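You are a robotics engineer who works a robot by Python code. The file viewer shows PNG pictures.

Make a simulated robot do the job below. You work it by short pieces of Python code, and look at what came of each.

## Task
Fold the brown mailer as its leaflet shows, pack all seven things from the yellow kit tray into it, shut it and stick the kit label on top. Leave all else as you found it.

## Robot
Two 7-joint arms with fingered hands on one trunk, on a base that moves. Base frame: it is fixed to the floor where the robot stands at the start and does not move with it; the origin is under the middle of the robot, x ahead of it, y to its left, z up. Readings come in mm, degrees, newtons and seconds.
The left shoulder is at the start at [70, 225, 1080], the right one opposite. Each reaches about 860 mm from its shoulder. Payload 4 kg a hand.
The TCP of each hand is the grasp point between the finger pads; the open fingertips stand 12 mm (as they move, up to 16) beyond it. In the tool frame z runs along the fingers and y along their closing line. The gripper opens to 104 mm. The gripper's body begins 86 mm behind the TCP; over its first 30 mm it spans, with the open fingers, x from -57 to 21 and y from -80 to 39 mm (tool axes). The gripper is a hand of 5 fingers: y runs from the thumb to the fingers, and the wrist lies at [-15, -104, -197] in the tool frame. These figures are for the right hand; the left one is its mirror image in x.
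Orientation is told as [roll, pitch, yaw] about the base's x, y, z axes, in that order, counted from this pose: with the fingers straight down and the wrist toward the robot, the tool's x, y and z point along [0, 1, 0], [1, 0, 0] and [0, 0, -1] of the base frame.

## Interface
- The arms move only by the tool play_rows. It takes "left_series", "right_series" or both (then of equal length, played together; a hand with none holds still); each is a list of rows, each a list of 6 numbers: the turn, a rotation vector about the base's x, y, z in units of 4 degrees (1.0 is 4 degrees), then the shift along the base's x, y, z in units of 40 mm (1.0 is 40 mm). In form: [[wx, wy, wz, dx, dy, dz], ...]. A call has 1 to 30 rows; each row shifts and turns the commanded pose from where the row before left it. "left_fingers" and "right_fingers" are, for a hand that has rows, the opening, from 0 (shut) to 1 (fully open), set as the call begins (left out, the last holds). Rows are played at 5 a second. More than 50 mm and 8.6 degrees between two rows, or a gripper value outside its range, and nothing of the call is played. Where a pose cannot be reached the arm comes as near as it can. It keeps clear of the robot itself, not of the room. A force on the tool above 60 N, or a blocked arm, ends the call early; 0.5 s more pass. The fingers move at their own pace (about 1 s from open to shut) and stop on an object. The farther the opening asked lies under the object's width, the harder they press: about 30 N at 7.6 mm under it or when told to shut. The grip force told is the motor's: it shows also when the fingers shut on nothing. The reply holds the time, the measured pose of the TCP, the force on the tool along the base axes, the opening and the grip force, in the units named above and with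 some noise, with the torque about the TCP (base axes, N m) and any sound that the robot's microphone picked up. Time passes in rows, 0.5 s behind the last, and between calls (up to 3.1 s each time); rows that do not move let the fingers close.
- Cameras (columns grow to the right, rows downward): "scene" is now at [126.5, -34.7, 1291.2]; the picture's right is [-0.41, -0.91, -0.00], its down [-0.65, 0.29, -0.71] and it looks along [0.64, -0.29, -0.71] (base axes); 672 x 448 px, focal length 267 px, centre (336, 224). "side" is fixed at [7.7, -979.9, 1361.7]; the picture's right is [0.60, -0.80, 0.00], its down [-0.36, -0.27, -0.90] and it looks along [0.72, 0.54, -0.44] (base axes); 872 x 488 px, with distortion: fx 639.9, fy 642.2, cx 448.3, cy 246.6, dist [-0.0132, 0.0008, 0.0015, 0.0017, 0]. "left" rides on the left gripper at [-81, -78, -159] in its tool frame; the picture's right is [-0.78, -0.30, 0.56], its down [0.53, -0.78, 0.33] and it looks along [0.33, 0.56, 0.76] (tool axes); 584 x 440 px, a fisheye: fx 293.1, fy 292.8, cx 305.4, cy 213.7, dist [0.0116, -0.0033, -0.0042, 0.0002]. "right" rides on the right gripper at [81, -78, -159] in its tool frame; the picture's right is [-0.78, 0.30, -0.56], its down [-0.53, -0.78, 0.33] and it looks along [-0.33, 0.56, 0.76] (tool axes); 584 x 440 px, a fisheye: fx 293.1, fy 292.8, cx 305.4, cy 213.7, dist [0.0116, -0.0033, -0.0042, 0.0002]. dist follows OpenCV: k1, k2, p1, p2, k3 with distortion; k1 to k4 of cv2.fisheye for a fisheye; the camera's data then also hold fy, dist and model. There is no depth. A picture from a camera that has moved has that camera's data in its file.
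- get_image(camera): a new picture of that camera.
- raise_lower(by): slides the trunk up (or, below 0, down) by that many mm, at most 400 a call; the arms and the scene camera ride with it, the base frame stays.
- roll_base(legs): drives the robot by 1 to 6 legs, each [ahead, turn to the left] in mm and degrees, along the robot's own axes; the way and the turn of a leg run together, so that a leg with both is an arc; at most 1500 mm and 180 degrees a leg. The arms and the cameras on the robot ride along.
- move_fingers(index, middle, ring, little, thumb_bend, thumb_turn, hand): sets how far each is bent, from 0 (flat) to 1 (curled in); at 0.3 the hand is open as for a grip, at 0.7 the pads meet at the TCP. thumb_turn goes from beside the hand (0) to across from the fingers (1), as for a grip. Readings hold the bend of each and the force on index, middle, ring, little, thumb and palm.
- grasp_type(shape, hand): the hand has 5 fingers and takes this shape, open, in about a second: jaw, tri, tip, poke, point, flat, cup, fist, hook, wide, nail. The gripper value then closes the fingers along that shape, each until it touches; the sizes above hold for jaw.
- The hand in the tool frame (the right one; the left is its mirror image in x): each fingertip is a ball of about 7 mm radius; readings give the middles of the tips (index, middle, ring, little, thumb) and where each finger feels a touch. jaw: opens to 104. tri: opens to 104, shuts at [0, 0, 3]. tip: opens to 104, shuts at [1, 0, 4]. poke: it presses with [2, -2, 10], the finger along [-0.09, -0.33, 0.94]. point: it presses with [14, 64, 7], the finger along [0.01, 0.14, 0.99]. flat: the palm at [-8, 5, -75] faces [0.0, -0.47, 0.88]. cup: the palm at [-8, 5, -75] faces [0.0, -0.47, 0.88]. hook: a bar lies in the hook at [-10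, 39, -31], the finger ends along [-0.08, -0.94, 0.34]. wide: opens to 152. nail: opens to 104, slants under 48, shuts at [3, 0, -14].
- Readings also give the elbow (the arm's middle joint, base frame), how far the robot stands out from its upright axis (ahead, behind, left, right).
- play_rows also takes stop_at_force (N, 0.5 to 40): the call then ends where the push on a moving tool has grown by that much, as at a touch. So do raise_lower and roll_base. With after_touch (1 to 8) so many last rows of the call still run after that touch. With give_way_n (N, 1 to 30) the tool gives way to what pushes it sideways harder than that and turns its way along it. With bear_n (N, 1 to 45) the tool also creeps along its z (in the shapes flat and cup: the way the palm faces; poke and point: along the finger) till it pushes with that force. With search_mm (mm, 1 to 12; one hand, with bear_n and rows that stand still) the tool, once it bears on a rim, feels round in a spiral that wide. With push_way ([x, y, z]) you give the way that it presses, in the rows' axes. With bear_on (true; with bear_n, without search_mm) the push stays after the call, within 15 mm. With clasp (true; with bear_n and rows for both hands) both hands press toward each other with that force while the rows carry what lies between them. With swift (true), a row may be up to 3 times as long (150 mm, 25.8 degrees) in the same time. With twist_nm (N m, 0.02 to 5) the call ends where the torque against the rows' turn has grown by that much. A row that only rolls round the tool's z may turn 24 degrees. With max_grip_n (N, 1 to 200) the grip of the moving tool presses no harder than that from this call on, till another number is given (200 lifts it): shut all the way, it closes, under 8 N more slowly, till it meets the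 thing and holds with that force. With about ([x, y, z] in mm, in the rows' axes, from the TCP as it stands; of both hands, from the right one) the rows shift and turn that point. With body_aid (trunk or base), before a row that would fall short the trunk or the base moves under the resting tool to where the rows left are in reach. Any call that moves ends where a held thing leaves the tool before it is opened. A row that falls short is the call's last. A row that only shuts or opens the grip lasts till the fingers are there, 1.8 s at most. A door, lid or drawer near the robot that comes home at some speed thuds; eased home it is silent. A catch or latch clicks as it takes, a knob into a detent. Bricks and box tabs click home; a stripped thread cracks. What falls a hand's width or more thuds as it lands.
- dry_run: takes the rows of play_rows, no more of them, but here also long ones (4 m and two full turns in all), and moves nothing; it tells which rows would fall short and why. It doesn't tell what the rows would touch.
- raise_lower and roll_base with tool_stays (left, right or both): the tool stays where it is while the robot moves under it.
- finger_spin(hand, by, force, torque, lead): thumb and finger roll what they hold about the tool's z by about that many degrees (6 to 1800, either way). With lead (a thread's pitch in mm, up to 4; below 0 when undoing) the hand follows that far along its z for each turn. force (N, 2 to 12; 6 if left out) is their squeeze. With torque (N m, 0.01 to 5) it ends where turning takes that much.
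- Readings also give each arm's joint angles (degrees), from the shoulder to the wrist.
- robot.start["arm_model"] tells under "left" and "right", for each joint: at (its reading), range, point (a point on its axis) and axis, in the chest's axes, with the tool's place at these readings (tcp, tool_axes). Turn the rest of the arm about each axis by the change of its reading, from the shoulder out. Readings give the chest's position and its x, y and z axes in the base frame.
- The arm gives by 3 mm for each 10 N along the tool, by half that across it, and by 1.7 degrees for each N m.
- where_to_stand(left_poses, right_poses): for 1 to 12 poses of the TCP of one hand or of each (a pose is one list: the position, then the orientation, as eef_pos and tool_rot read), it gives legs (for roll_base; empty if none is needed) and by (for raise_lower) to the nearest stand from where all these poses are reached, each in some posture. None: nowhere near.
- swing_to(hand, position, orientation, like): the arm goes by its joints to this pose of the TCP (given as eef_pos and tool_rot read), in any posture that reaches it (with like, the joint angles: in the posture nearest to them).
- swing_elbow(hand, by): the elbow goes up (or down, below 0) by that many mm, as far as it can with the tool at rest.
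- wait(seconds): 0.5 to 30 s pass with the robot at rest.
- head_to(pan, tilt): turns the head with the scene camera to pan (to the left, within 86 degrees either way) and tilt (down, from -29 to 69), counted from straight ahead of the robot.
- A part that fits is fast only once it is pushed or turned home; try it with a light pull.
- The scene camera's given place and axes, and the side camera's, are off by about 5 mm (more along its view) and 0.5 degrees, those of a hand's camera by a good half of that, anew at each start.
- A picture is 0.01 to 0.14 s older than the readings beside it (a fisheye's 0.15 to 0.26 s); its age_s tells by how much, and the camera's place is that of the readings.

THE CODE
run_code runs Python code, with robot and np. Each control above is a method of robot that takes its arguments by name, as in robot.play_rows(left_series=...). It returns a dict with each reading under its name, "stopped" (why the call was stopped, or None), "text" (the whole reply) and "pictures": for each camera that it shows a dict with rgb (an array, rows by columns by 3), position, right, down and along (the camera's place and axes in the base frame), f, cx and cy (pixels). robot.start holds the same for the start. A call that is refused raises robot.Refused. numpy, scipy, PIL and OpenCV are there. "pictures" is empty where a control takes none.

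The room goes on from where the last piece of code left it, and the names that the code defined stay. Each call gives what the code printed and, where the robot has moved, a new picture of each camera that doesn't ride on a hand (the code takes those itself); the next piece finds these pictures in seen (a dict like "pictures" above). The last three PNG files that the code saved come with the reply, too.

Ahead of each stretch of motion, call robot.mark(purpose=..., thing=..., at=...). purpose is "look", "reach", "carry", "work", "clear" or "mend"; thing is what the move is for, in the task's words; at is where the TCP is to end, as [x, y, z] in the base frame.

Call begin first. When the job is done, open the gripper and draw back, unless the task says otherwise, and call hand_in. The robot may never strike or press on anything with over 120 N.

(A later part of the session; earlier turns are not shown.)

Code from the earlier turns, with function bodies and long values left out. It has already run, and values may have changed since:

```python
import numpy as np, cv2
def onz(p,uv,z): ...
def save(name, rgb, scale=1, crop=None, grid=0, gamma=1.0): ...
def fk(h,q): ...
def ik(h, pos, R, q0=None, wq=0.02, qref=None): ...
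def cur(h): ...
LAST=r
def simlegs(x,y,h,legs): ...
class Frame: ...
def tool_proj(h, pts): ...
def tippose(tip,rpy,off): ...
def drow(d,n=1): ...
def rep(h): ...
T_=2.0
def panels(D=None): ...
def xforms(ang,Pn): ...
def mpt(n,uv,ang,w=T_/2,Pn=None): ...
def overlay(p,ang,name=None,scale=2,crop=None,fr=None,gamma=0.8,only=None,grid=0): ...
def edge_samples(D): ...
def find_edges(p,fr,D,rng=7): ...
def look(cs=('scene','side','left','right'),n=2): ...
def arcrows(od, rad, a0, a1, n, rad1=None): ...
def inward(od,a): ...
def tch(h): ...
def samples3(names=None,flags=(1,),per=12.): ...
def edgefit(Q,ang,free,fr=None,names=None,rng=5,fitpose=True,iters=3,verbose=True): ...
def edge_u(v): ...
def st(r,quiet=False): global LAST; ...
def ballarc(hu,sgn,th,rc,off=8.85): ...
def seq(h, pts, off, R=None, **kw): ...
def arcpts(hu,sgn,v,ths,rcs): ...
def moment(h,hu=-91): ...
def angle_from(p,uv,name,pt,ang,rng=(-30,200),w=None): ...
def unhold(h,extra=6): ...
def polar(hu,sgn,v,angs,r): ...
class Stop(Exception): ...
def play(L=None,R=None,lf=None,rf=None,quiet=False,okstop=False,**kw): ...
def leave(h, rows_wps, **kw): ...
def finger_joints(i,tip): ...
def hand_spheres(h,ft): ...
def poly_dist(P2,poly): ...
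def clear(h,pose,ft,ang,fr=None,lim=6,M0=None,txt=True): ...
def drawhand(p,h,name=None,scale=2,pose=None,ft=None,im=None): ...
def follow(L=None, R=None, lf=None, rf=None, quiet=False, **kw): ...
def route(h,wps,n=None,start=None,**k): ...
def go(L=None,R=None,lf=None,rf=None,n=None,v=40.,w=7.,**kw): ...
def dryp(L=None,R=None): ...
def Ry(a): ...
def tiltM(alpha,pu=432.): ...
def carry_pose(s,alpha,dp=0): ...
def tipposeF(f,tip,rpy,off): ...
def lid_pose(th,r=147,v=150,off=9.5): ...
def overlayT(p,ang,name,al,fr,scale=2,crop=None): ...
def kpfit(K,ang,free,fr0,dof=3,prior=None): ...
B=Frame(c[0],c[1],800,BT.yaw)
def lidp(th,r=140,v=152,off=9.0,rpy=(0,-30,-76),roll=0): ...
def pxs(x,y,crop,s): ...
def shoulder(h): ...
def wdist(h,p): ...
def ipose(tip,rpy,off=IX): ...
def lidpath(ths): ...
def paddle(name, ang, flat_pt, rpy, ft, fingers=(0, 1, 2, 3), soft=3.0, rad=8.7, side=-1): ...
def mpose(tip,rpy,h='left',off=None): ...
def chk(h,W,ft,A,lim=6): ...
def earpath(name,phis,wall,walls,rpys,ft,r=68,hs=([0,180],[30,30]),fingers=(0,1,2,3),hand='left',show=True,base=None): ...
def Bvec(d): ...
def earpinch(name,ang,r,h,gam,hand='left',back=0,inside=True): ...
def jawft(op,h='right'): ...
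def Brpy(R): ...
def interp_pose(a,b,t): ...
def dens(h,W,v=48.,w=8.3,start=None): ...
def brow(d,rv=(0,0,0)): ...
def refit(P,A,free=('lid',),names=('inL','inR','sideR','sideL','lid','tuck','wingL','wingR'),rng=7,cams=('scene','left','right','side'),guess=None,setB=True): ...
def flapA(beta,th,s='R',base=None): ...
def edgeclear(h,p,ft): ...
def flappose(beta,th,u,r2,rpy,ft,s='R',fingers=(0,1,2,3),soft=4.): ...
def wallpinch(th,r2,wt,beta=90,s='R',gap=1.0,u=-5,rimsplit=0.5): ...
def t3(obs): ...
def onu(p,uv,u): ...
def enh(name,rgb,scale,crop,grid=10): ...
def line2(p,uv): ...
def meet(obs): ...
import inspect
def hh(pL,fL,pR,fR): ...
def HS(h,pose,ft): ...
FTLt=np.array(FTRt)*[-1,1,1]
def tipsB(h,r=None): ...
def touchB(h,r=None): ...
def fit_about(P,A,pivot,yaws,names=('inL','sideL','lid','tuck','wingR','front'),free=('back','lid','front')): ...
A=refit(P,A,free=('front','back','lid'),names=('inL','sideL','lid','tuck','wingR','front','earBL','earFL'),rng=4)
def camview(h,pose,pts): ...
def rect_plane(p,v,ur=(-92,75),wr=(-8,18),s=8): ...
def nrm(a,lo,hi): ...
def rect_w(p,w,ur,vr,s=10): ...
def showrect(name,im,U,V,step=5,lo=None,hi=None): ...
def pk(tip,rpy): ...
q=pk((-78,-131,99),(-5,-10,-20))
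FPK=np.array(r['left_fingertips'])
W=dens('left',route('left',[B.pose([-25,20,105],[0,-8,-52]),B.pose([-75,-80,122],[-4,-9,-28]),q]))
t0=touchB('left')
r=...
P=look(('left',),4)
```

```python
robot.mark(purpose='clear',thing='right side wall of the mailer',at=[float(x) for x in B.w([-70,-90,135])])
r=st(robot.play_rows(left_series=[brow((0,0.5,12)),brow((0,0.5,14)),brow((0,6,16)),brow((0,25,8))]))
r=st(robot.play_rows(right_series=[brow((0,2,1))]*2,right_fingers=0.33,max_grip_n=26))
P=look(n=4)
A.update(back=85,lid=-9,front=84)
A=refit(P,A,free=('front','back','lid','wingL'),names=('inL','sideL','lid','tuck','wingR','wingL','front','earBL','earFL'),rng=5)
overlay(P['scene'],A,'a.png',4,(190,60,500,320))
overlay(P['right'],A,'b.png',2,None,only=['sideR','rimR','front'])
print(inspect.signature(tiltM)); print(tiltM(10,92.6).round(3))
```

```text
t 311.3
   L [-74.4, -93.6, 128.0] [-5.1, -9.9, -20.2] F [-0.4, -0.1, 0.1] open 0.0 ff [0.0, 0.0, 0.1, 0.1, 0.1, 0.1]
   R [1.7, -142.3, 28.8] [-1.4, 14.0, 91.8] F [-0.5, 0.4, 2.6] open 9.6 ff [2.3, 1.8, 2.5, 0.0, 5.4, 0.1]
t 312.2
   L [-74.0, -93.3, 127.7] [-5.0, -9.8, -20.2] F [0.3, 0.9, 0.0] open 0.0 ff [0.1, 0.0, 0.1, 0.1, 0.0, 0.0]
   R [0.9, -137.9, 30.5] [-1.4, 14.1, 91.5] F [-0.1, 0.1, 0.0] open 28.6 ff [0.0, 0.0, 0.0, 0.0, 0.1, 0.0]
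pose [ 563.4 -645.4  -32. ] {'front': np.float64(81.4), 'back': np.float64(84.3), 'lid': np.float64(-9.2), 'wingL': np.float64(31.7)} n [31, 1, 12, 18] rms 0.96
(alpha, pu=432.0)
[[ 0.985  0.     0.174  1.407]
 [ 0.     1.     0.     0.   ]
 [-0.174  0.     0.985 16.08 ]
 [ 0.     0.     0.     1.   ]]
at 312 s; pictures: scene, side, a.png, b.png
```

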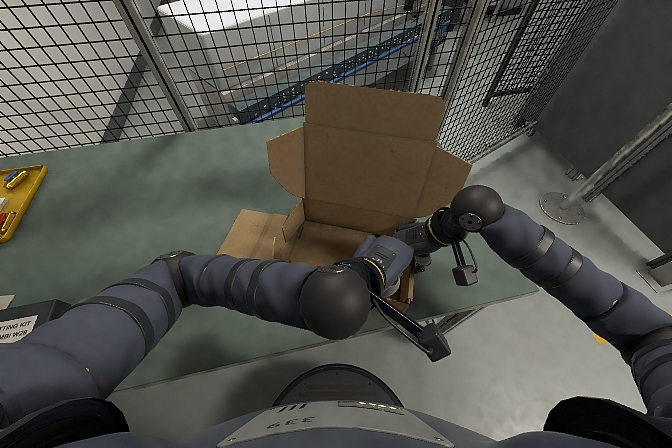

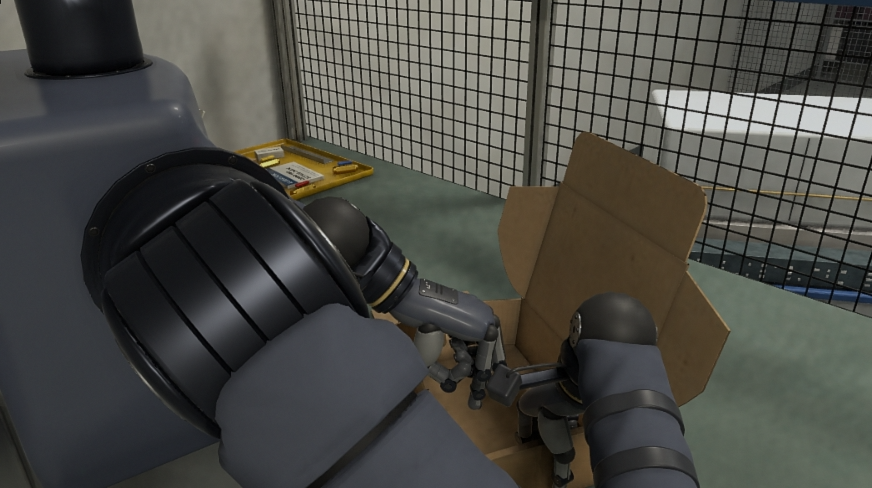

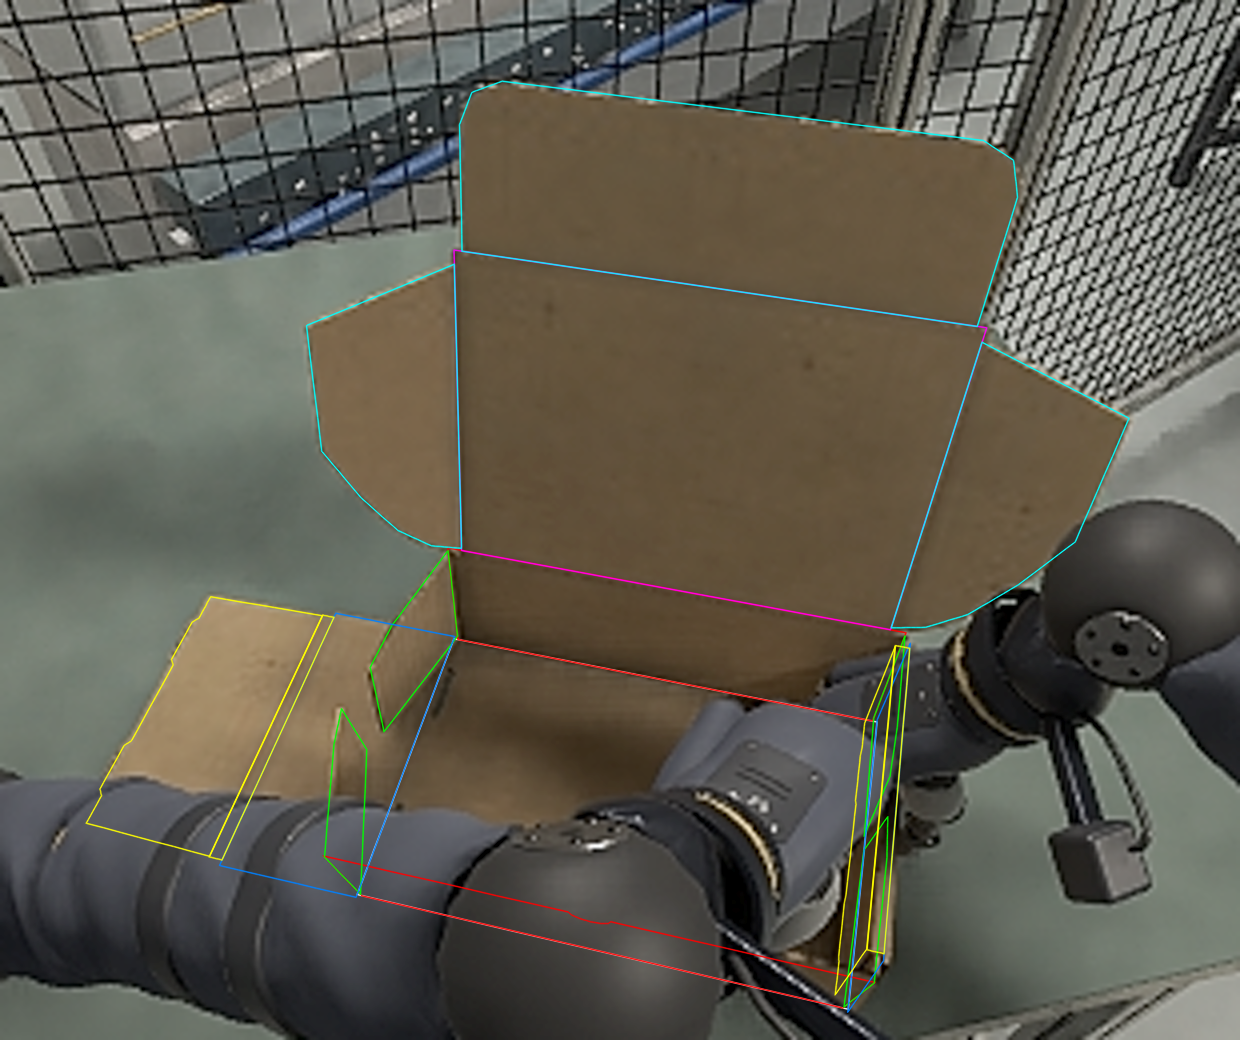

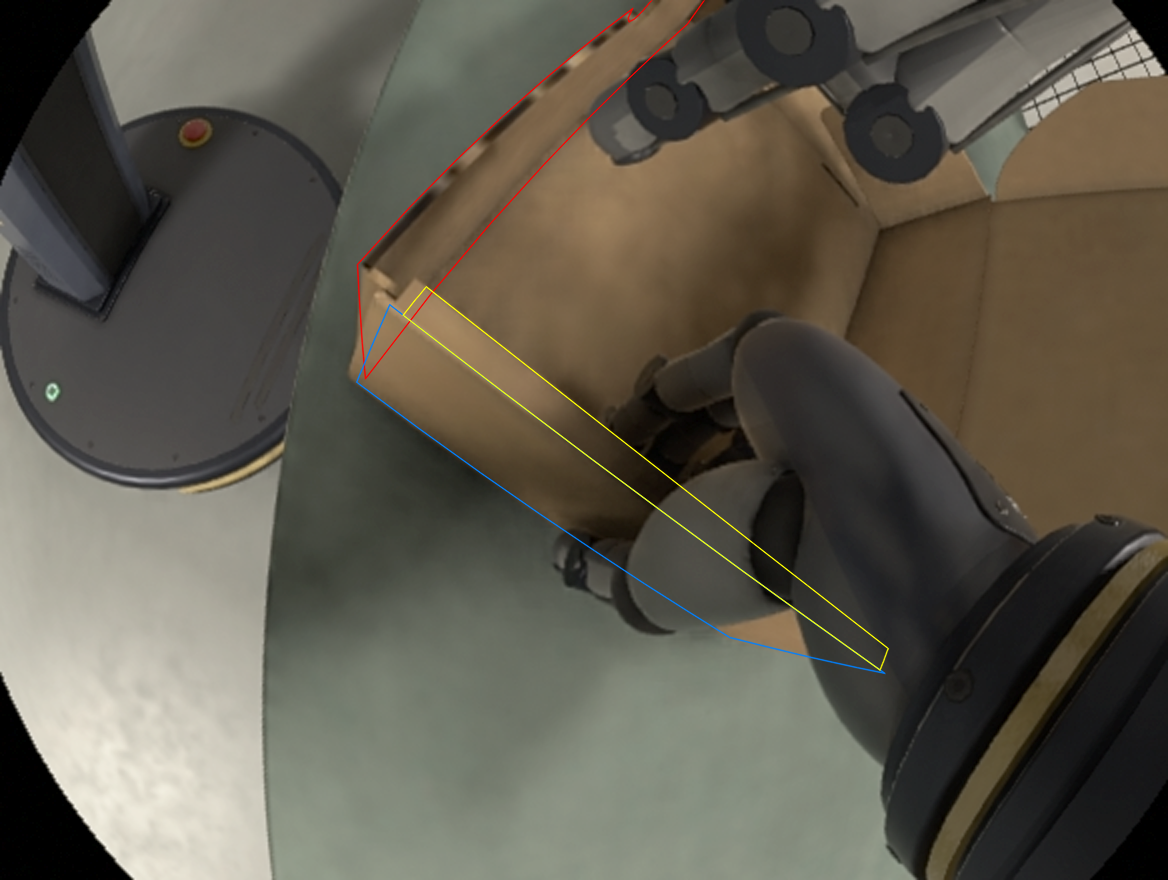

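```python
print(B.l(shoulder('left')).round(0),B.l(shoulder('right')).round(0))
A.update(front=82.5,rimR=90,inR=90,sideR=90,earFR=90,earBR=90)
wp=mpt('wingL',(272,182),A); print('wing pt',np.round(wp,1))
qw=mpose(np.array(wp)+[-22,0,0],(0,-18,-8))
qf=B.pose([-98.5,-18,57],[0,-7,3])
WL=dens('left',route('left',[B.pose([-35,10,135],[0,-18,-22]),qw]))
WR=dens('right',route('right',[B.pose([0,-137,108],[0,5,88]),B.pose([-60,-90,118],[0,-4,45]),(qf[0]+Bvec([-7,0,55]),qf[1])]))
print(len(WL),len(WR),dryp(L=WL,R=WR+[qf]))
for i,p in enumerate(WR): print(B.l(p[0]).round(0),wdist('right',p),wdist('left',WL[min(i,len(WL)-1)]),hh(WL[min(i,len(WL)-1)],FPK,p,jawft(0.33)),clear('right',p,jawft(0.33),A,lim=5),'|',clear('left',WL[min(i,len(WL)-1)],FPK,A,lim=8))
print(clear('left',qw,FTLt,A,lim=25),hh(qw,FTLt,qf,jawft(0.1)))
```

```text
[-394.  161.  389.] [-288. -277.  389.]
wing pt [ 96.4 173.8 185.5]
9 16 right hand would fall short: row 7, 8, 9, 10, 11, 12, 13, 14, 15, 16, 17 (row 7: joint 4 at its end (1 is at the shoulder); short by 5.0 mm and 3.0 degrees; the last pose is in reach with the trunk moved by 50.0 mm; with body_aid the robot looks for a place from which the rows are in reach)
[  -2. -139.   49.] 333.0 275.0 (29.6, np.str_('index'), np.str_('palm'))  | 
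[  -1. -138.   87.] 320.0 263.0 (37.1, np.str_('index'), np.str_('palm'))  | 
[  -4. -134.  109.] 305.0 254.0 (52.7, np.str_('index'), np.str_('index'))  | 
[ -13. -127.  110.] 285.0 248.0 (75.4, np.str_('index'), np.str_('index'))  | 
[ -22. -120.  112.] 266.0 241.0 (104.7, np.str_('index'), np.str_('index'))  | 
[ -31. -112.  113.] 247.0 238.0 (135.3, np.str_('index'), np.str_('index'))  | 
[ -40. -105.  115.] 230.0 238.0 (157.1, np.str_('camera'), np.str_('camera'))  | 
[-49. -98. 116.] 214.0 241.0 (166.0, np.str_('camera'), np.str_('camera'))  | 
[-59. -91. 118.] 201.0 244.0 (162.4, np.str_('camera'), np.str_('camera'))  | 
[-66. -80. 117.] 196.0 244.0 (138.9, np.str_('camera'), np.str_('camera'))  | 
[-73. -69. 116.] 198.0 244.0 (114.6, np.str_('camera'), np.str_('camera'))  | 
[-80. -58. 115.] 204.0 244.0 (90.8, np.str_('camera'), np.str_('camera'))  | 
[-88. -46. 114.] 216.0 244.0 (67.8, np.str_('camera'), np.str_('camera'))  | 
[-95. -35. 113.] 232.0 244.0 (45.9, np.str_('camera'), np.str_('camera'))  | 
[-102.  -24.  112.] 251.0 244.0 (25.6, np.str_('camera'), np.str_('camera'))  | 
[-106.  -18.  112.] 261.0 244.0 (16.4, np.str_('camera'), np.str_('camera'))  | 
middle-wingL:9.4, ring-wingL:9.8 (33.6, np.str_('camera'), np.str_('camera'))
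at 312 s; pictures: scene, side
```

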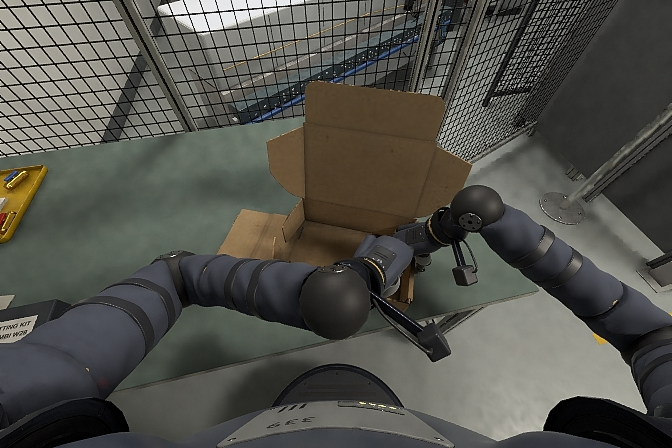

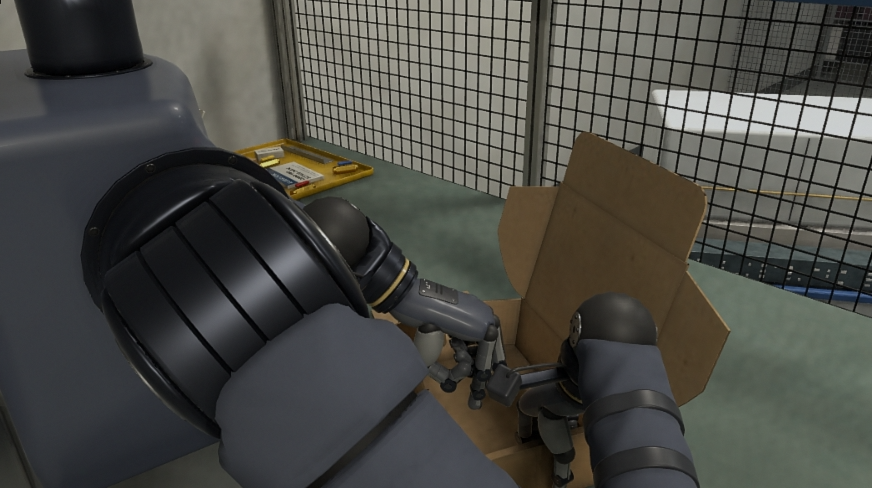

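```python
qf=B.pose([-98.5,-32,57],[0,-7,3])
robot.mark(purpose='reach',thing='front wall of the mailer (right hand) and its left lid wing (left hand)',at=[float(x) for x in qf[0]])
r=st(robot.raise_lower(by=72))
P=look(n=3)
A=refit(P,A,free=('front','back','lid','wingL'),names=('inL','sideL','lid','tuck','wingR','wingL','front','earBL','earFL','sideR'),rng=4)
wp=mpt('wingL',(272,182),A)
qw=mpose(np.array(wp)+[-22,0,0],(0,-18,-22))
qf=B.pose([-98.5,-32,57],[0,-7,3])
WL=dens('left',route('left',[B.pose([-40,30,165],[0,-16,-22]),qw]))
WR=dens('right',route('right',[B.pose([-5,-118,112],[0,8,80]),B.pose([-40,-50,116],[0,0,40]),(qf[0]+Bvec([-6,0,50]),qf[1])]))
print(len(WL),len(WR),dryp(L=WL,R=WR+[qf]))
for i,p in enumerate(WR): print(B.l(p[0]).round(0),wdist('right',p),wdist('left',WL[min(i,len(WL)-1)]),hh(WL[min(i,len(WL)-1)],FPK,p,jawft(0.33)),clear('right',p,jawft(0.33),A,lim=5),'|',clear('left',WL[min(i,len(WL)-1)],FPK,A,lim=8))
```

```text
t 313.6
   L [-77.6, -97.4, 198.7] [-5.0, -9.8, -19.3] F [0.1, -0.2, -0.5] open 0.0 ff [0.1, 0.1, 0.1, 0.0, 0.0, 0.1]
   R [-2.3, -139.9, 101.3] [-1.4, 14.1, 92.4] F [0.6, 1.1, -0.7] open 33.8 ff [0.0, 0.0, 0.1, 0.0, 0.1, 0.0]
pose [ 563.  -645.6  -31.9] {'front': np.float64(82.1), 'back': np.float64(84.3), 'lid': np.float64(-9.1), 'wingL': np.float64(31.2)} n [40, 7, 18, 13] rms 0.69
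pose [ 563.  -645.6  -31.9] {'front': np.float64(82.1), 'back': np.float64(84.3), 'lid': np.float64(-9.1), 'wingL': np.float64(31.2)} n [40, 7, 18, 13] rms 0.69
9 15 right hand would fall short: row 15 (row 15: the arm would meet the robot's body; short by 5.0 mm and 3.0 degrees; another posture of the arm reaches the last pose; with body_aid the robot looks for a place from which the rows are in reach)
[  -3. -134.  104.] 338.0 279.0 (31.1, np.str_('index'), np.str_('palm'))  | 
[  -4. -124.  109.] 332.0 268.0 (35.0, np.str_('index'), np.str_('palm'))  | 
[  -7. -114.  112.] 323.0 262.0 (50.7, np.str_('index'), np.str_('palm'))  | 
[ -13. -103.  113.] 310.0 262.0 (70.0, np.str_('index'), np.str_('index'))  | 
[-18. -92. 114.] 299.0 264.0 (93.9, np.str_('index'), np.str_('index'))  | 
[-24. -81. 114.] 290.0 271.0 (120.4, np.str_('index'), np.str_('index'))  | 
[-30. -70. 115.] 282.0 283.0 (145.2, np.str_('camera'), np.str_('camera'))  | 
[-35. -59. 115.] 276.0 300.0 (161.1, np.str_('camera'), np.str_('camera'))  | 
[-42. -49. 116.] 272.0 310.0 (159.7, np.str_('camera'), np.str_('camera'))  | 
[-54. -46. 114.] 266.0 310.0 (143.4, np.str_('camera'), np.str_('camera'))  | 
[-65. -43. 113.] 264.0 310.0 (127.8, np.str_('camera'), np.str_('camera'))  | 
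[-76. -40. 111.] 265.0 310.0 (112.8, np.str_('camera'), np.str_('camera'))  | 
[-88. -37. 109.] 271.0 310.0 (98.5, np.str_('camera'), np.str_('camera'))  | 
[-99. -34. 108.] 279.0 310.0 (85.1, np.str_('camera'), np.str_('camera'))  | 
[-104.  -32.  107.] 285.0 310.0 (78.9, np.str_('camera'), np.str_('camera'))  |
at 314 s; pictures: scene, side
```

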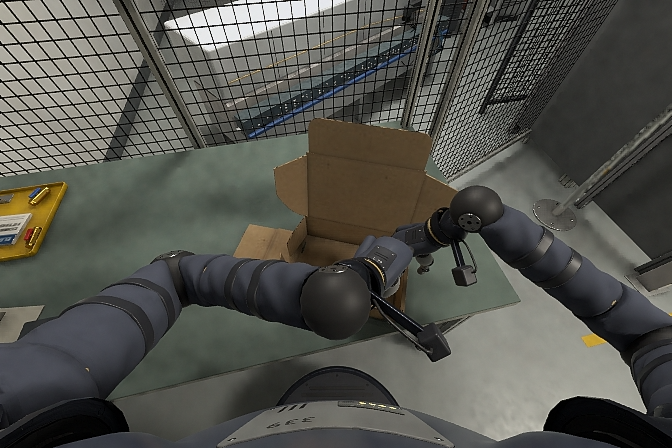

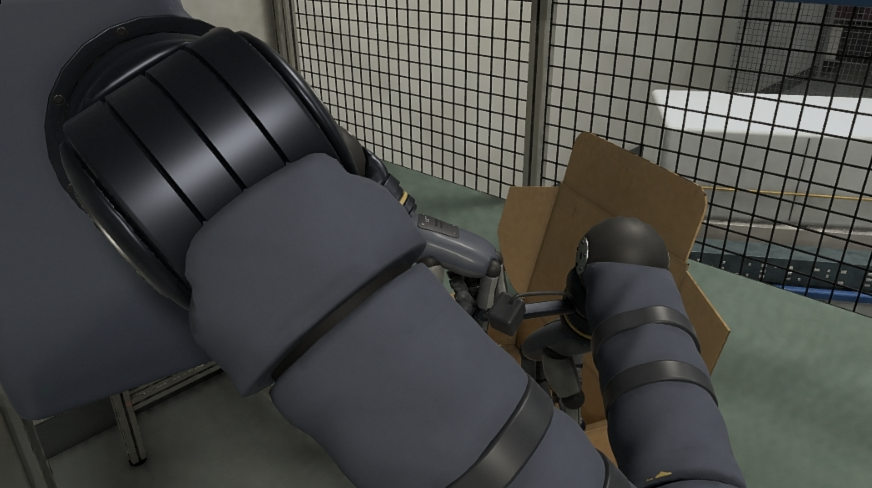

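```python
qf=B.pose([-98.5,-30,57],[0,3,8])
WR=dens('right',route('right',[B.pose([-5,-118,112],[0,8,80]),B.pose([-42,-50,116],[0,4,42]),B.pose([-102,-30,104],[0,4,8]),qf]))
def tilted(pose,al):
    M=tiltM(al,92.6); p=M[:3,:3]@B.l(pose[0])+M[:3,3]; return (B.w(p),B.R@M[:3,:3]@B.R.T@pose[1])
print(len(WL),len(WR),dryp(L=WL,R=WR+[tilted(qf,6),tilted(qf,13)]))
for p in WR[-6:]: print(B.l(p[0]).round(0),clear('right',p,jawft(0.33),A,lim=8))
# left hand under the tilted flap
for rp in [(0,-12,-55),(0,-10,-70),(0,-5,-60)]:
    q=mpose((-58,283,12),rp); print(rp,wdist('left',q),clear('left',q,FTLt,A,lim=8,M0=tiltM(13,92.6)),[ (B.l(c)[2]-r).round(0) for c,r in [min(zip(*HS('left',q,FTLt)[:2]),key=lambda x:x[0][2]-x[1])]])
    print(dryp(L=dens('left',[qw,mpose((-90,340,60),rp),q]))[:150])
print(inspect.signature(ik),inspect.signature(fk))
```

```text
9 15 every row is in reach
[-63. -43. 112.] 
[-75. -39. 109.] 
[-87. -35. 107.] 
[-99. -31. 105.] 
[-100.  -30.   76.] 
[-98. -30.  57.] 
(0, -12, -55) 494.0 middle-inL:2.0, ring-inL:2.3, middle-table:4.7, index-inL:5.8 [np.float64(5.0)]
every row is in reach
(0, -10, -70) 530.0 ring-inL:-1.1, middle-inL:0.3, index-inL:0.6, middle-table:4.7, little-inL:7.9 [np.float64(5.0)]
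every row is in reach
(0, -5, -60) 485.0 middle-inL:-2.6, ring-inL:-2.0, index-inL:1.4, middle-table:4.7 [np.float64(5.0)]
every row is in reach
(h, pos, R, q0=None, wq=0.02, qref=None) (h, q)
at 314 s; pictures: scene, side
```

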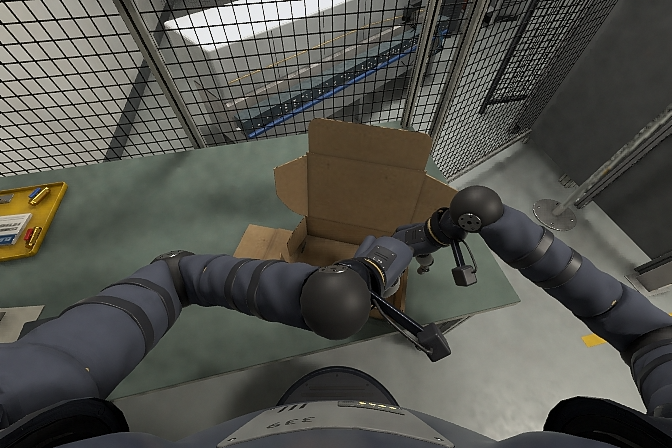

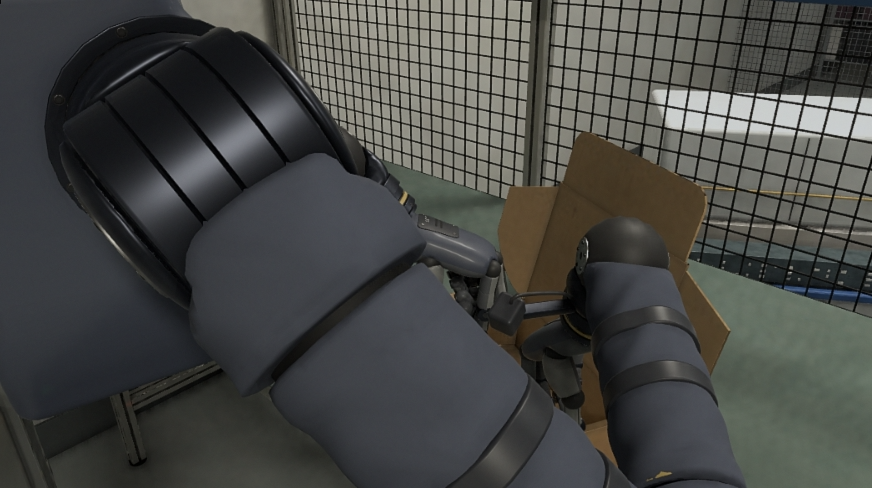

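```python
r=follow(L=WL,R=WR)
r=st(robot.play_rows(right_series=[[0]*6]*3,right_fingers=0.0,max_grip_n=26)); print(touchB('right'))
r=st(robot.play_rows(right_series=[brow((0,0,-2.5))]*3))
r=st(robot.grasp_type(shape='flat',hand='left'))
P=look(n=3)
A=refit(P,A,free=('front','back','lid','wingL'),names=('inL','sideL','lid','tuck','wingR','wingL','front','earBL','earFL','sideR'),rng=6)
overlay(P['scene'],A,'a.png',4,(190,90,500,340)); overlay(P['left'],A,'b.png',2)
print(tipsB('left'),mpt('wingL',(272,182),A).round(1))
```

```text
t 317.8
   L [-19.3, 200.8, 136.1] [-0.0, -17.9, -22.0] F [-0.2, 0.7, -0.5] open 0.0 ff [0.0, 0.1, 0.0, 0.1, 0.1, 0.0]
   R [-97.6, -29.3, 55.3] [-0.1, 3.0, 7.9] F [-0.3, -0.2, 0.7] open 33.8 ff [0.0, 0.0, 0.1, 0.1, 0.1, 0.1]
t 320.1
   L [-19.1, 201.0, 136.0] [-0.0, -17.9, -22.0] F [-0.4, -1.0, 0.6] open 0.0 ff [0.1, 0.0, 0.0, 0.0, 0.1, 0.1]
   R [-97.6, -29.1, 55.4] [-0.1, 2.8, 7.7] F [0.1, 0.4, -0.3] open 0.0 ff [15.3, 6.1, 3.3, 0.0, 24.7, 0.0]
[[-97.0, -18.6, 49.7], [-99.3, -40.1, 51.5], [-97.9, -56.2, 54.7], None, [-100.8, -27.2, 54.0]]
t 321.0
   L [-19.8, 200.5, 136.5] [-0.2, -18.1, -22.1] F [0.2, 0.4, 0.0] open 0.0 ff [0.0, 0.0, 0.0, 0.1, 0.0, 0.0]
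   R [-98.0, -30.1, 55.4] [0.3, 2.5, 7.9] F [-1.1, -2.2, 11.7] open 0.0 ff [16.1, 6.8, 3.6, 0.1, 26.3, 0.0]
t 321.9
   L [-19.7, 200.9, 136.2] [-0.2, -18.1, -22.1] F [0.9, -0.1, 0.7] open 96.1 ff [0.0, 0.0, 0.1, 0.1, 0.1, 0.0]
   R [-96.8, -28.9, 54.5] [0.3, 2.5, 7.9] F [0.1, 0.9, 10.5] open 0.0 ff [13.7, 7.9, 4.3, 0.0, 26.0, 0.0]
pose [ 561.2 -643.   -32.4] {'front': np.float64(82.1), 'back': np.float64(83.5), 'lid': np.float64(-8.1), 'wingL': np.float64(32.4)} n [42, 22, 6, 28] rms 0.69
[[54.7, 159.5, 188.4], [70.1, 175.8, 179.8], [69.0, 203.2, 181.3], [54.4, 231.7, 184.4], [0.2, 146.6, 198.2]] [ 96.5 173.4 185.5]
at 322 s; pictures: scene, side, a.png, b.png
```

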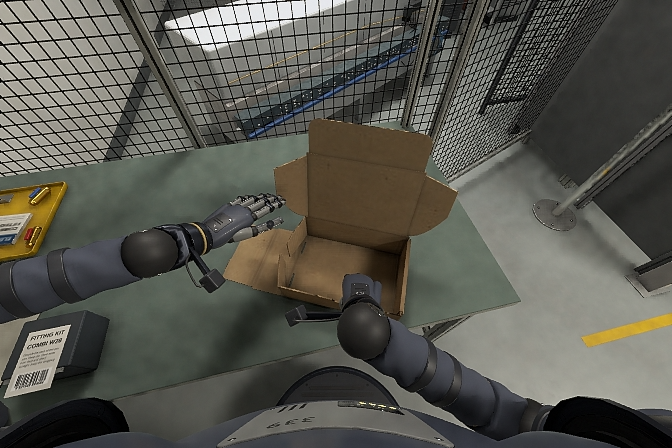

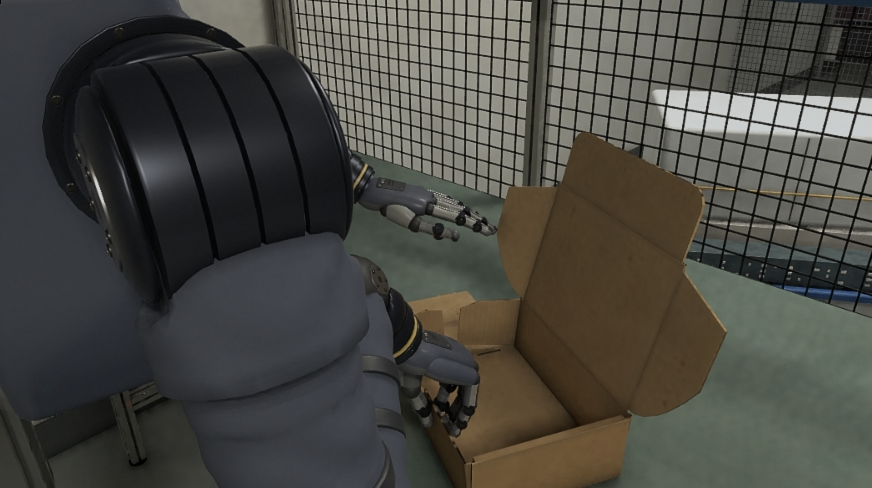

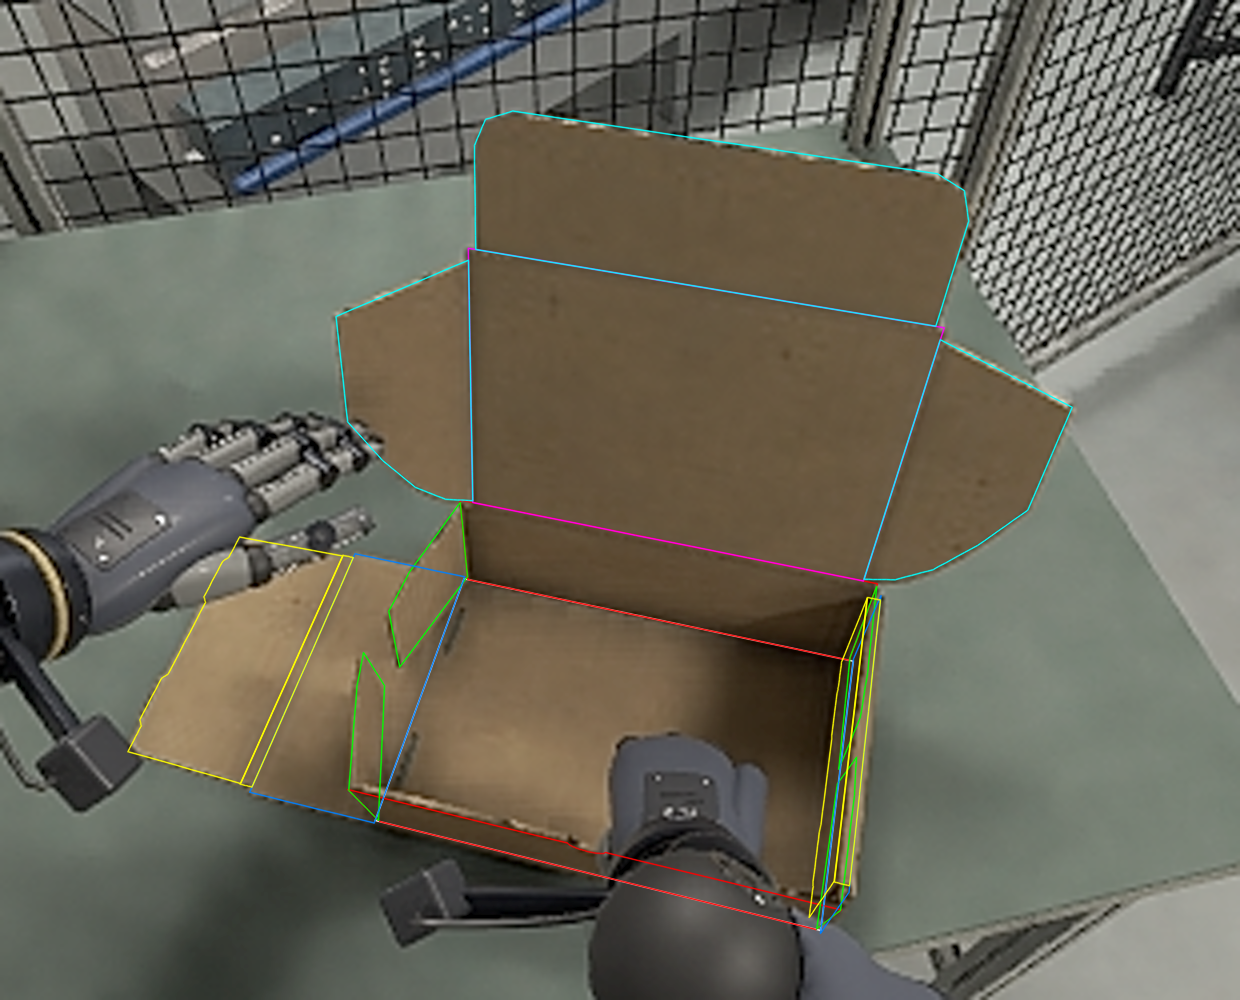

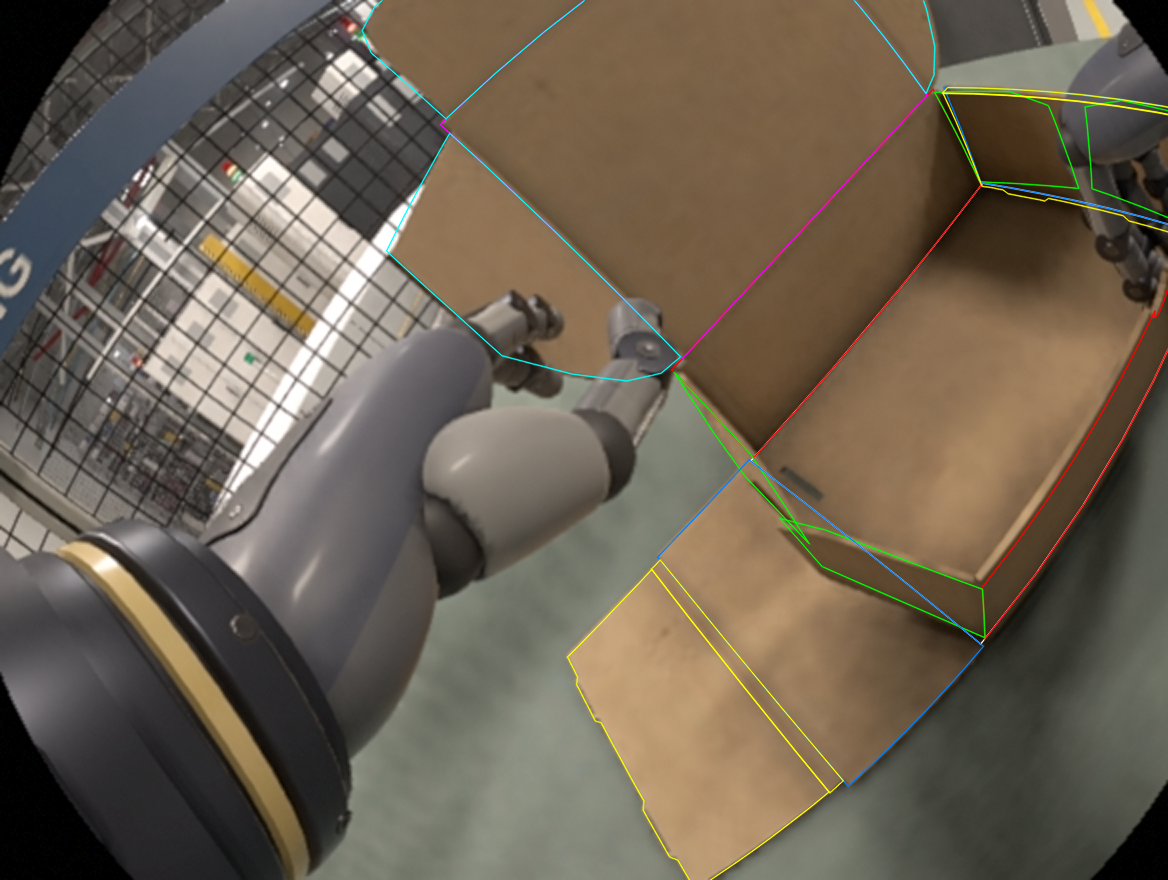

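```python
def wingpt(lid,wing,s='L',pt=(272,180),off=7.5,base=None):
    a=dict(base or A); a['lid']=lid; a['wing'+s]=wing; M=xforms(a,panels())['wing'+s]
    return M[:3,:3]@np.r_[pt[0],pt[1]*(1 if s=='L' else -1),T_+off]+M[:3,3]
pts=[wingpt(-8,32),wingpt(-17,17),wingpt(-26,2),wingpt(-34,-10)]
print(np.round(pts))
W=dens('left',route('left',[mpose(p,(0,-18+4*i,-22)) for i,p in enumerate(pts)],v=25.))
robot.mark(purpose='mend',thing='bent left lid wing of the mailer: push it back flat',at=[float(x) for x in W[-1][0]])
r=follow(L=W); print(tipsB('left'),touchB('left'))
P=look(n=2); A3=dict(A); A3.update(lid=-30,wingL=-5)
A3=refit(P,A3,free=('back','lid','wingL'),names=('inL','sideL','lid','tuck','wingR','wingL','front'),rng=10,setB=False)
overlay(P['scene'],A3,'a.png',4,(190,90,500,340))
```

```text
[[ 91. 167. 187.]
 [118. 175. 183.]
 [144. 180. 172.]
 [164. 181. 158.]]
t 323.4
   L [64.7, 209.1, 126.4] [0.2, -6.1, -21.7] F [-0.3, -0.3, 0.8] open 96.1 ff [0.0, 1.3, 0.0, 0.1, 0.0, 0.1]
   R [-94.7, -30.2, 55.1] [0.4, 2.5, 8.6] F [0.8, 1.6, 9.6] open 0.0 ff [14.3, 8.7, 3.9, 0.0, 25.2, 0.0]
[[146.4, 163.8, 162.0], [164.2, 180.7, 158.2], [165.2, 204.0, 161.4], [151.7, 232.8, 170.5], [98.3, 152.6, 179.6]] [None, [170.4, 174.0, 156.6], None, None, None]
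pose [ 559.8 -643.   -33.8] {'back': np.float64(80.6), 'lid': np.float64(-14.9), 'wingL': np.float64(-28.4)} n [43, 14, 5, 30] rms 0.72
at 324 s; pictures: scene, side, a.png
```

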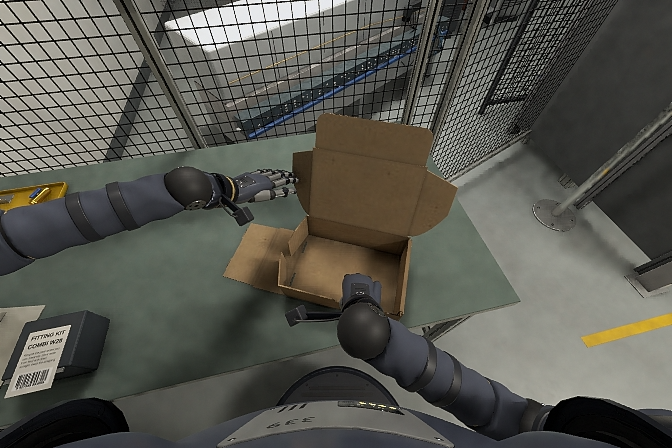

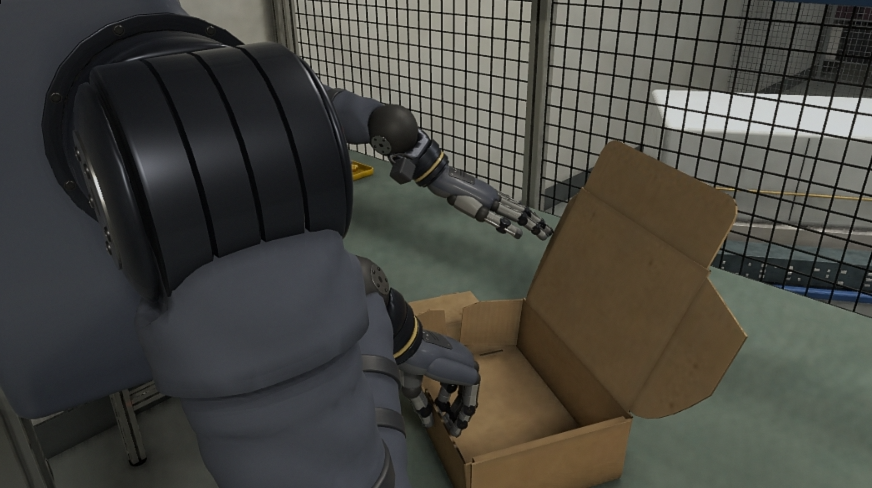

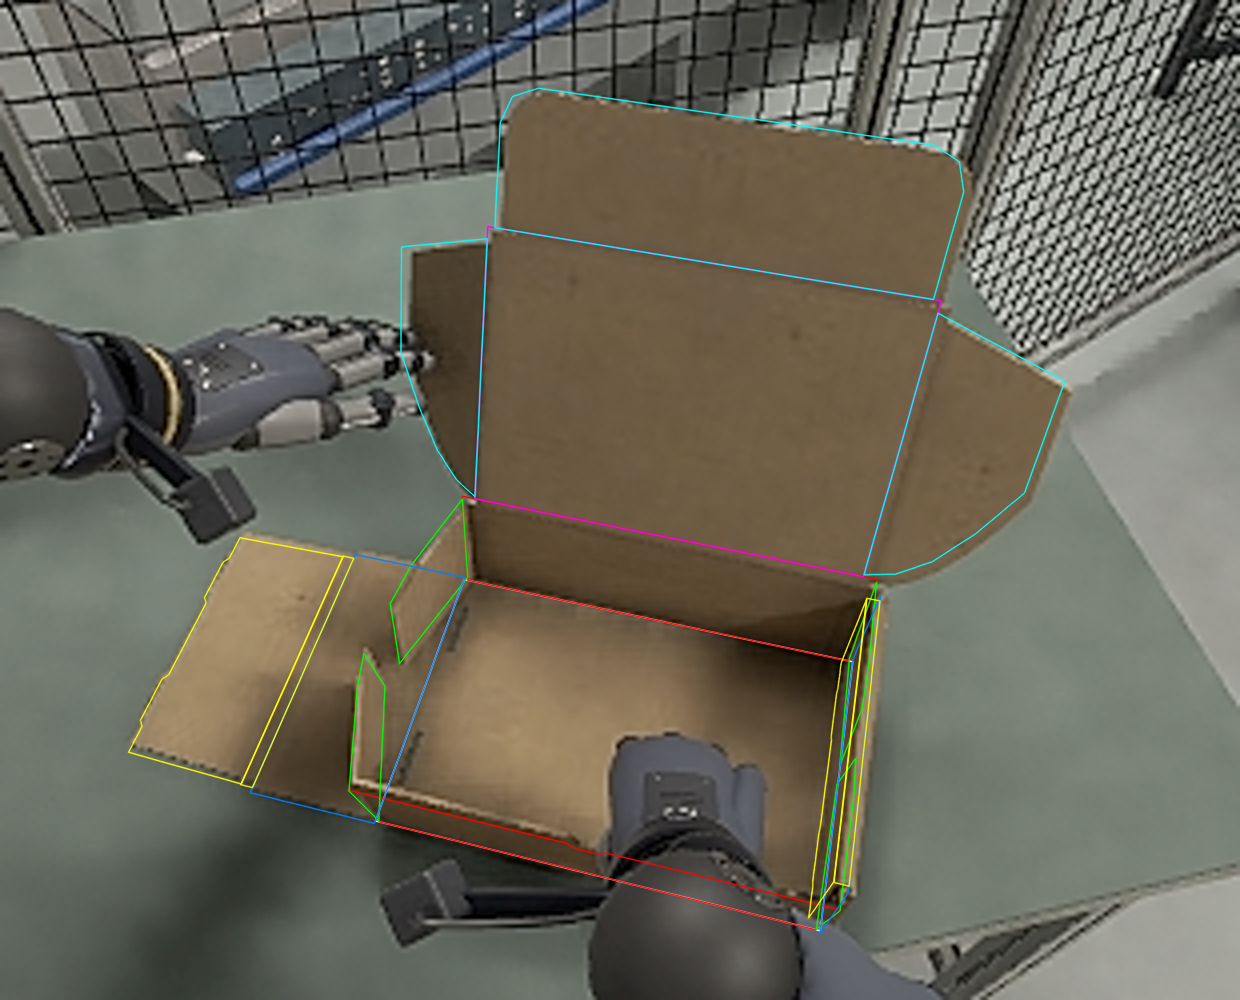

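```python
B.set(559.8,-643.0,800,-33.8)
P=look(('scene',),6)
save('a.png',P['scene']['rgb'],7,crop=(0,290,130,410),gamma=0.7,grid=10)
import dis
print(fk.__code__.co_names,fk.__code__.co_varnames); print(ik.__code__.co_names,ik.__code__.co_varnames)
o=fk('left',LAST['left_joint angles']); print(o)
print(robot.start['arm_model']['left']); print(LAST['left_elbow'],LAST['left_eef_pos'],LAST['chest position'])
```

```text
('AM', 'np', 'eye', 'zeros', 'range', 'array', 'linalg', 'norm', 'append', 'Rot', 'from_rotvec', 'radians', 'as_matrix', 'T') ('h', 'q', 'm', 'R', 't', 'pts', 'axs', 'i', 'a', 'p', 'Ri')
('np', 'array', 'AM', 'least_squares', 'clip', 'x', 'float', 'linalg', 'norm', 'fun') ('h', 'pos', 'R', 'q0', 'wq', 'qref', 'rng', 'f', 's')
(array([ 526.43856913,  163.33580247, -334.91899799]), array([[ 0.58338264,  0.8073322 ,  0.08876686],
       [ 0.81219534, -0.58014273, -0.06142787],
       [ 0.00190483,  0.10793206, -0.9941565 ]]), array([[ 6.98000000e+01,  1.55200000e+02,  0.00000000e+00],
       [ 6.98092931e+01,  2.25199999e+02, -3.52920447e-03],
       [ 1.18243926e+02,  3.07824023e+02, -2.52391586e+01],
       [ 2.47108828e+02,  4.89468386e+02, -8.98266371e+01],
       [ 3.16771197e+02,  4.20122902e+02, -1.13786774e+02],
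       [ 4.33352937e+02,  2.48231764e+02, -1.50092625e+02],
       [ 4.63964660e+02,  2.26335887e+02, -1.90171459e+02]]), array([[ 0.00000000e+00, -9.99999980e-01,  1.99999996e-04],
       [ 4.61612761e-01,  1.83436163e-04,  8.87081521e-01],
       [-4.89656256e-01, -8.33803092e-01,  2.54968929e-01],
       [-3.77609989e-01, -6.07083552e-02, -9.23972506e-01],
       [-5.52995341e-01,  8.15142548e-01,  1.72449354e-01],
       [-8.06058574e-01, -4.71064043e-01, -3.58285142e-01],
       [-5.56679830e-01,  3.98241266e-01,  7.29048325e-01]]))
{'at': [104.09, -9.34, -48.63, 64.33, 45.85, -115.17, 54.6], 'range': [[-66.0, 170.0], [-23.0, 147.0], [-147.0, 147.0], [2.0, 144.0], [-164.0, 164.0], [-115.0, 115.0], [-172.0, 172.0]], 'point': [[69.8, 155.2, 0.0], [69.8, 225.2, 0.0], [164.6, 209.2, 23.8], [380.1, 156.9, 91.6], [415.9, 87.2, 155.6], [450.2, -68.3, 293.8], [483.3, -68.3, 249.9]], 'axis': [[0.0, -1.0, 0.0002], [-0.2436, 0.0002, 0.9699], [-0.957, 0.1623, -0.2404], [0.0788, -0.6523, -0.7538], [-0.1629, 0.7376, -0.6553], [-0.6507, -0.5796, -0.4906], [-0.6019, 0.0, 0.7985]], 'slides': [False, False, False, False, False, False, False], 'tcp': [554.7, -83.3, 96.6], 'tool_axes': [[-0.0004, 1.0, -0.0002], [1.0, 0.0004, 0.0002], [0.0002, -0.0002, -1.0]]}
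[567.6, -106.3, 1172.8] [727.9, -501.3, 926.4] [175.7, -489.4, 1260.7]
at 324 s; pictures: a.png
```

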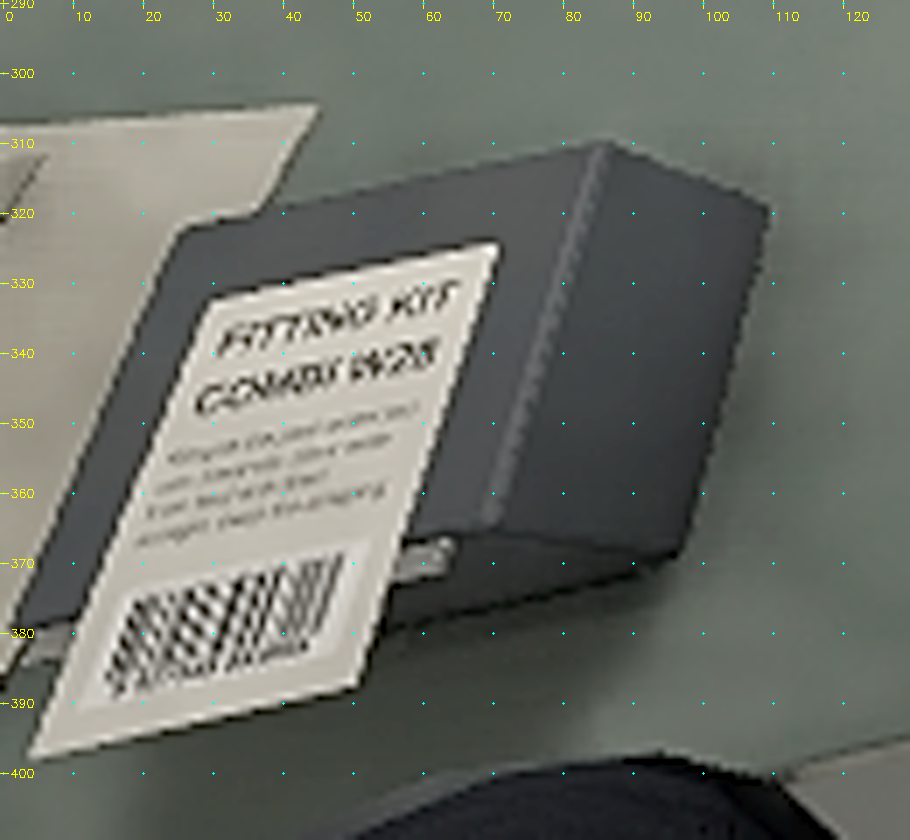

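```python
p=P['scene']
bBR=onz(p,(109.5,319.3),800); bFR=onz(p,(96.5,369),800); print(bBR,bFR)
def height_over(p,uv,xy):
    zs=np.arange(800,1100,0.5); d=[np.linalg.norm(np.array(onz(p,uv,z))[:2]-np.array(xy)[:2]) for z in zs]; i=int(np.argmin(d)); return zs[i],round(d[i],1)
print(height_over(p,(86,309.8),bBR),height_over(p,(70.5,365),bFR))
for z in (880,):
    print([np.round(onz(p,uv,z)).tolist() for uv in [(86,309.8),(70.5,365),(0,379.5),(25,322.3)]])
    print([np.round(onz(p,uv,z),1).tolist() for uv in [(70.8,324),(50.7,387.5),(3.5,398),(29.5,332)]])
def chestT(r=None):
    r=r or LAST; return np.array(r['chest position']),np.array(r['chest axes']).T
def armpts(h,q,ch=None):
    c,R=ch or chestT(); o=fk(h,q); return c+o[2]@R.T,c+R@o[0]
pts,t=armpts('left',LAST['left_joint angles']); print(pts.round(0),t.round(0))
```

```text
[[631.56386973 -72.84572051 800.        ]] [[525.76089334 -60.29404737 800.        ]]
(np.float64(835.5), np.float64(51.0)) (np.float64(830.5), np.float64(45.4))
[[[628.0, -79.0, 880.0]], [[521.0, -70.0, 880.0]], [[536.0, 49.0, 880.0]], [[640.0, 36.0, 880.0]]]
[[[605.8, -54.5, 880.0]], [[491.4, -43.4, 880.0]], [[500.1, 33.1, 880.0]], [[614.9, 21.9, 880.0]]]
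[[ 291. -364. 1261.]
 [ 313. -298. 1261.]
 [ 385. -235. 1235.]
 [ 565. -103. 1171.]
 [ 609. -191. 1147.]
 [ 665. -391. 1111.]
 [ 688. -421. 1071.]] [ 727. -501.  926.]
at 324 s; pictures: none, as the robot has not moved
```

```python
DISP=(np.array([520,-80,800]),np.array([642,50,880]))
def boxdist(C,r,lo,hi): return (np.linalg.norm(np.maximum(0,np.maximum(lo-C,C-hi)),axis=1)-r).min().round(0)
def dispclear(h,p,ft):
    C,r,_=HS(h,p,ft); return boxdist(C,r,*DISP)
pR0=cur('right'); sh=Bvec([25,-70,0])
def shifted(p,f=1.): return (p[0]+sh*f,p[1])
WR=[tilted(pR0,0)]*2+[shifted(tilted(pR0,a),f) for a,f in ((2,0),(5,0.05),(8,0.2),(11,0.42),(13.5,0.66),(15,0.87),(15,1))]
WR=[(p[0]+[0,0,2.5],p[1]) for p in WR]
pre=shifted(mpose((-95,352,40),(0,-12,-60)))
WL=dens('left',route('left',[mpose((95,205,175),(0,-12,-28)),mpose((-20,280,125),(0,-12,-48)),pre]))
print(len(WL),dryp(L=WL,R=WR),[dispclear('left',p,FTLt) for p in WL])
robot.mark(purpose='work',thing='the mailer: tip it back so that the left flap lifts off the table',at=[float(x) for x in WR[-1][0]])
r=follow(L=WL,R=WR)
P=look(n=3); save('b.png',P['left']['rgb'],2)
```

```text
9 every row is in reach [np.float64(330.0), np.float64(291.0), np.float64(254.0), np.float64(219.0), np.float64(186.0), np.float64(154.0), np.float64(119.0), np.float64(86.0), np.float64(70.0)]
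t 325.9
   L [-128.0, 361.3, -0.8] [0.3, -12.4, -60.1] F [0.1, -0.0, -0.1] open 96.1 ff [0.1, 0.0, 0.0, 0.1, 0.0, 0.0]
   R [-49.1, -101.0, 103.1] [2.9, 17.4, 10.8] F [-0.2, 0.1, 0.1] open 0.0 ff [13.8, 7.5, 2.5, 0.1, 24.3, 0.1]
at 326 s; pictures: scene, side, b.png
```

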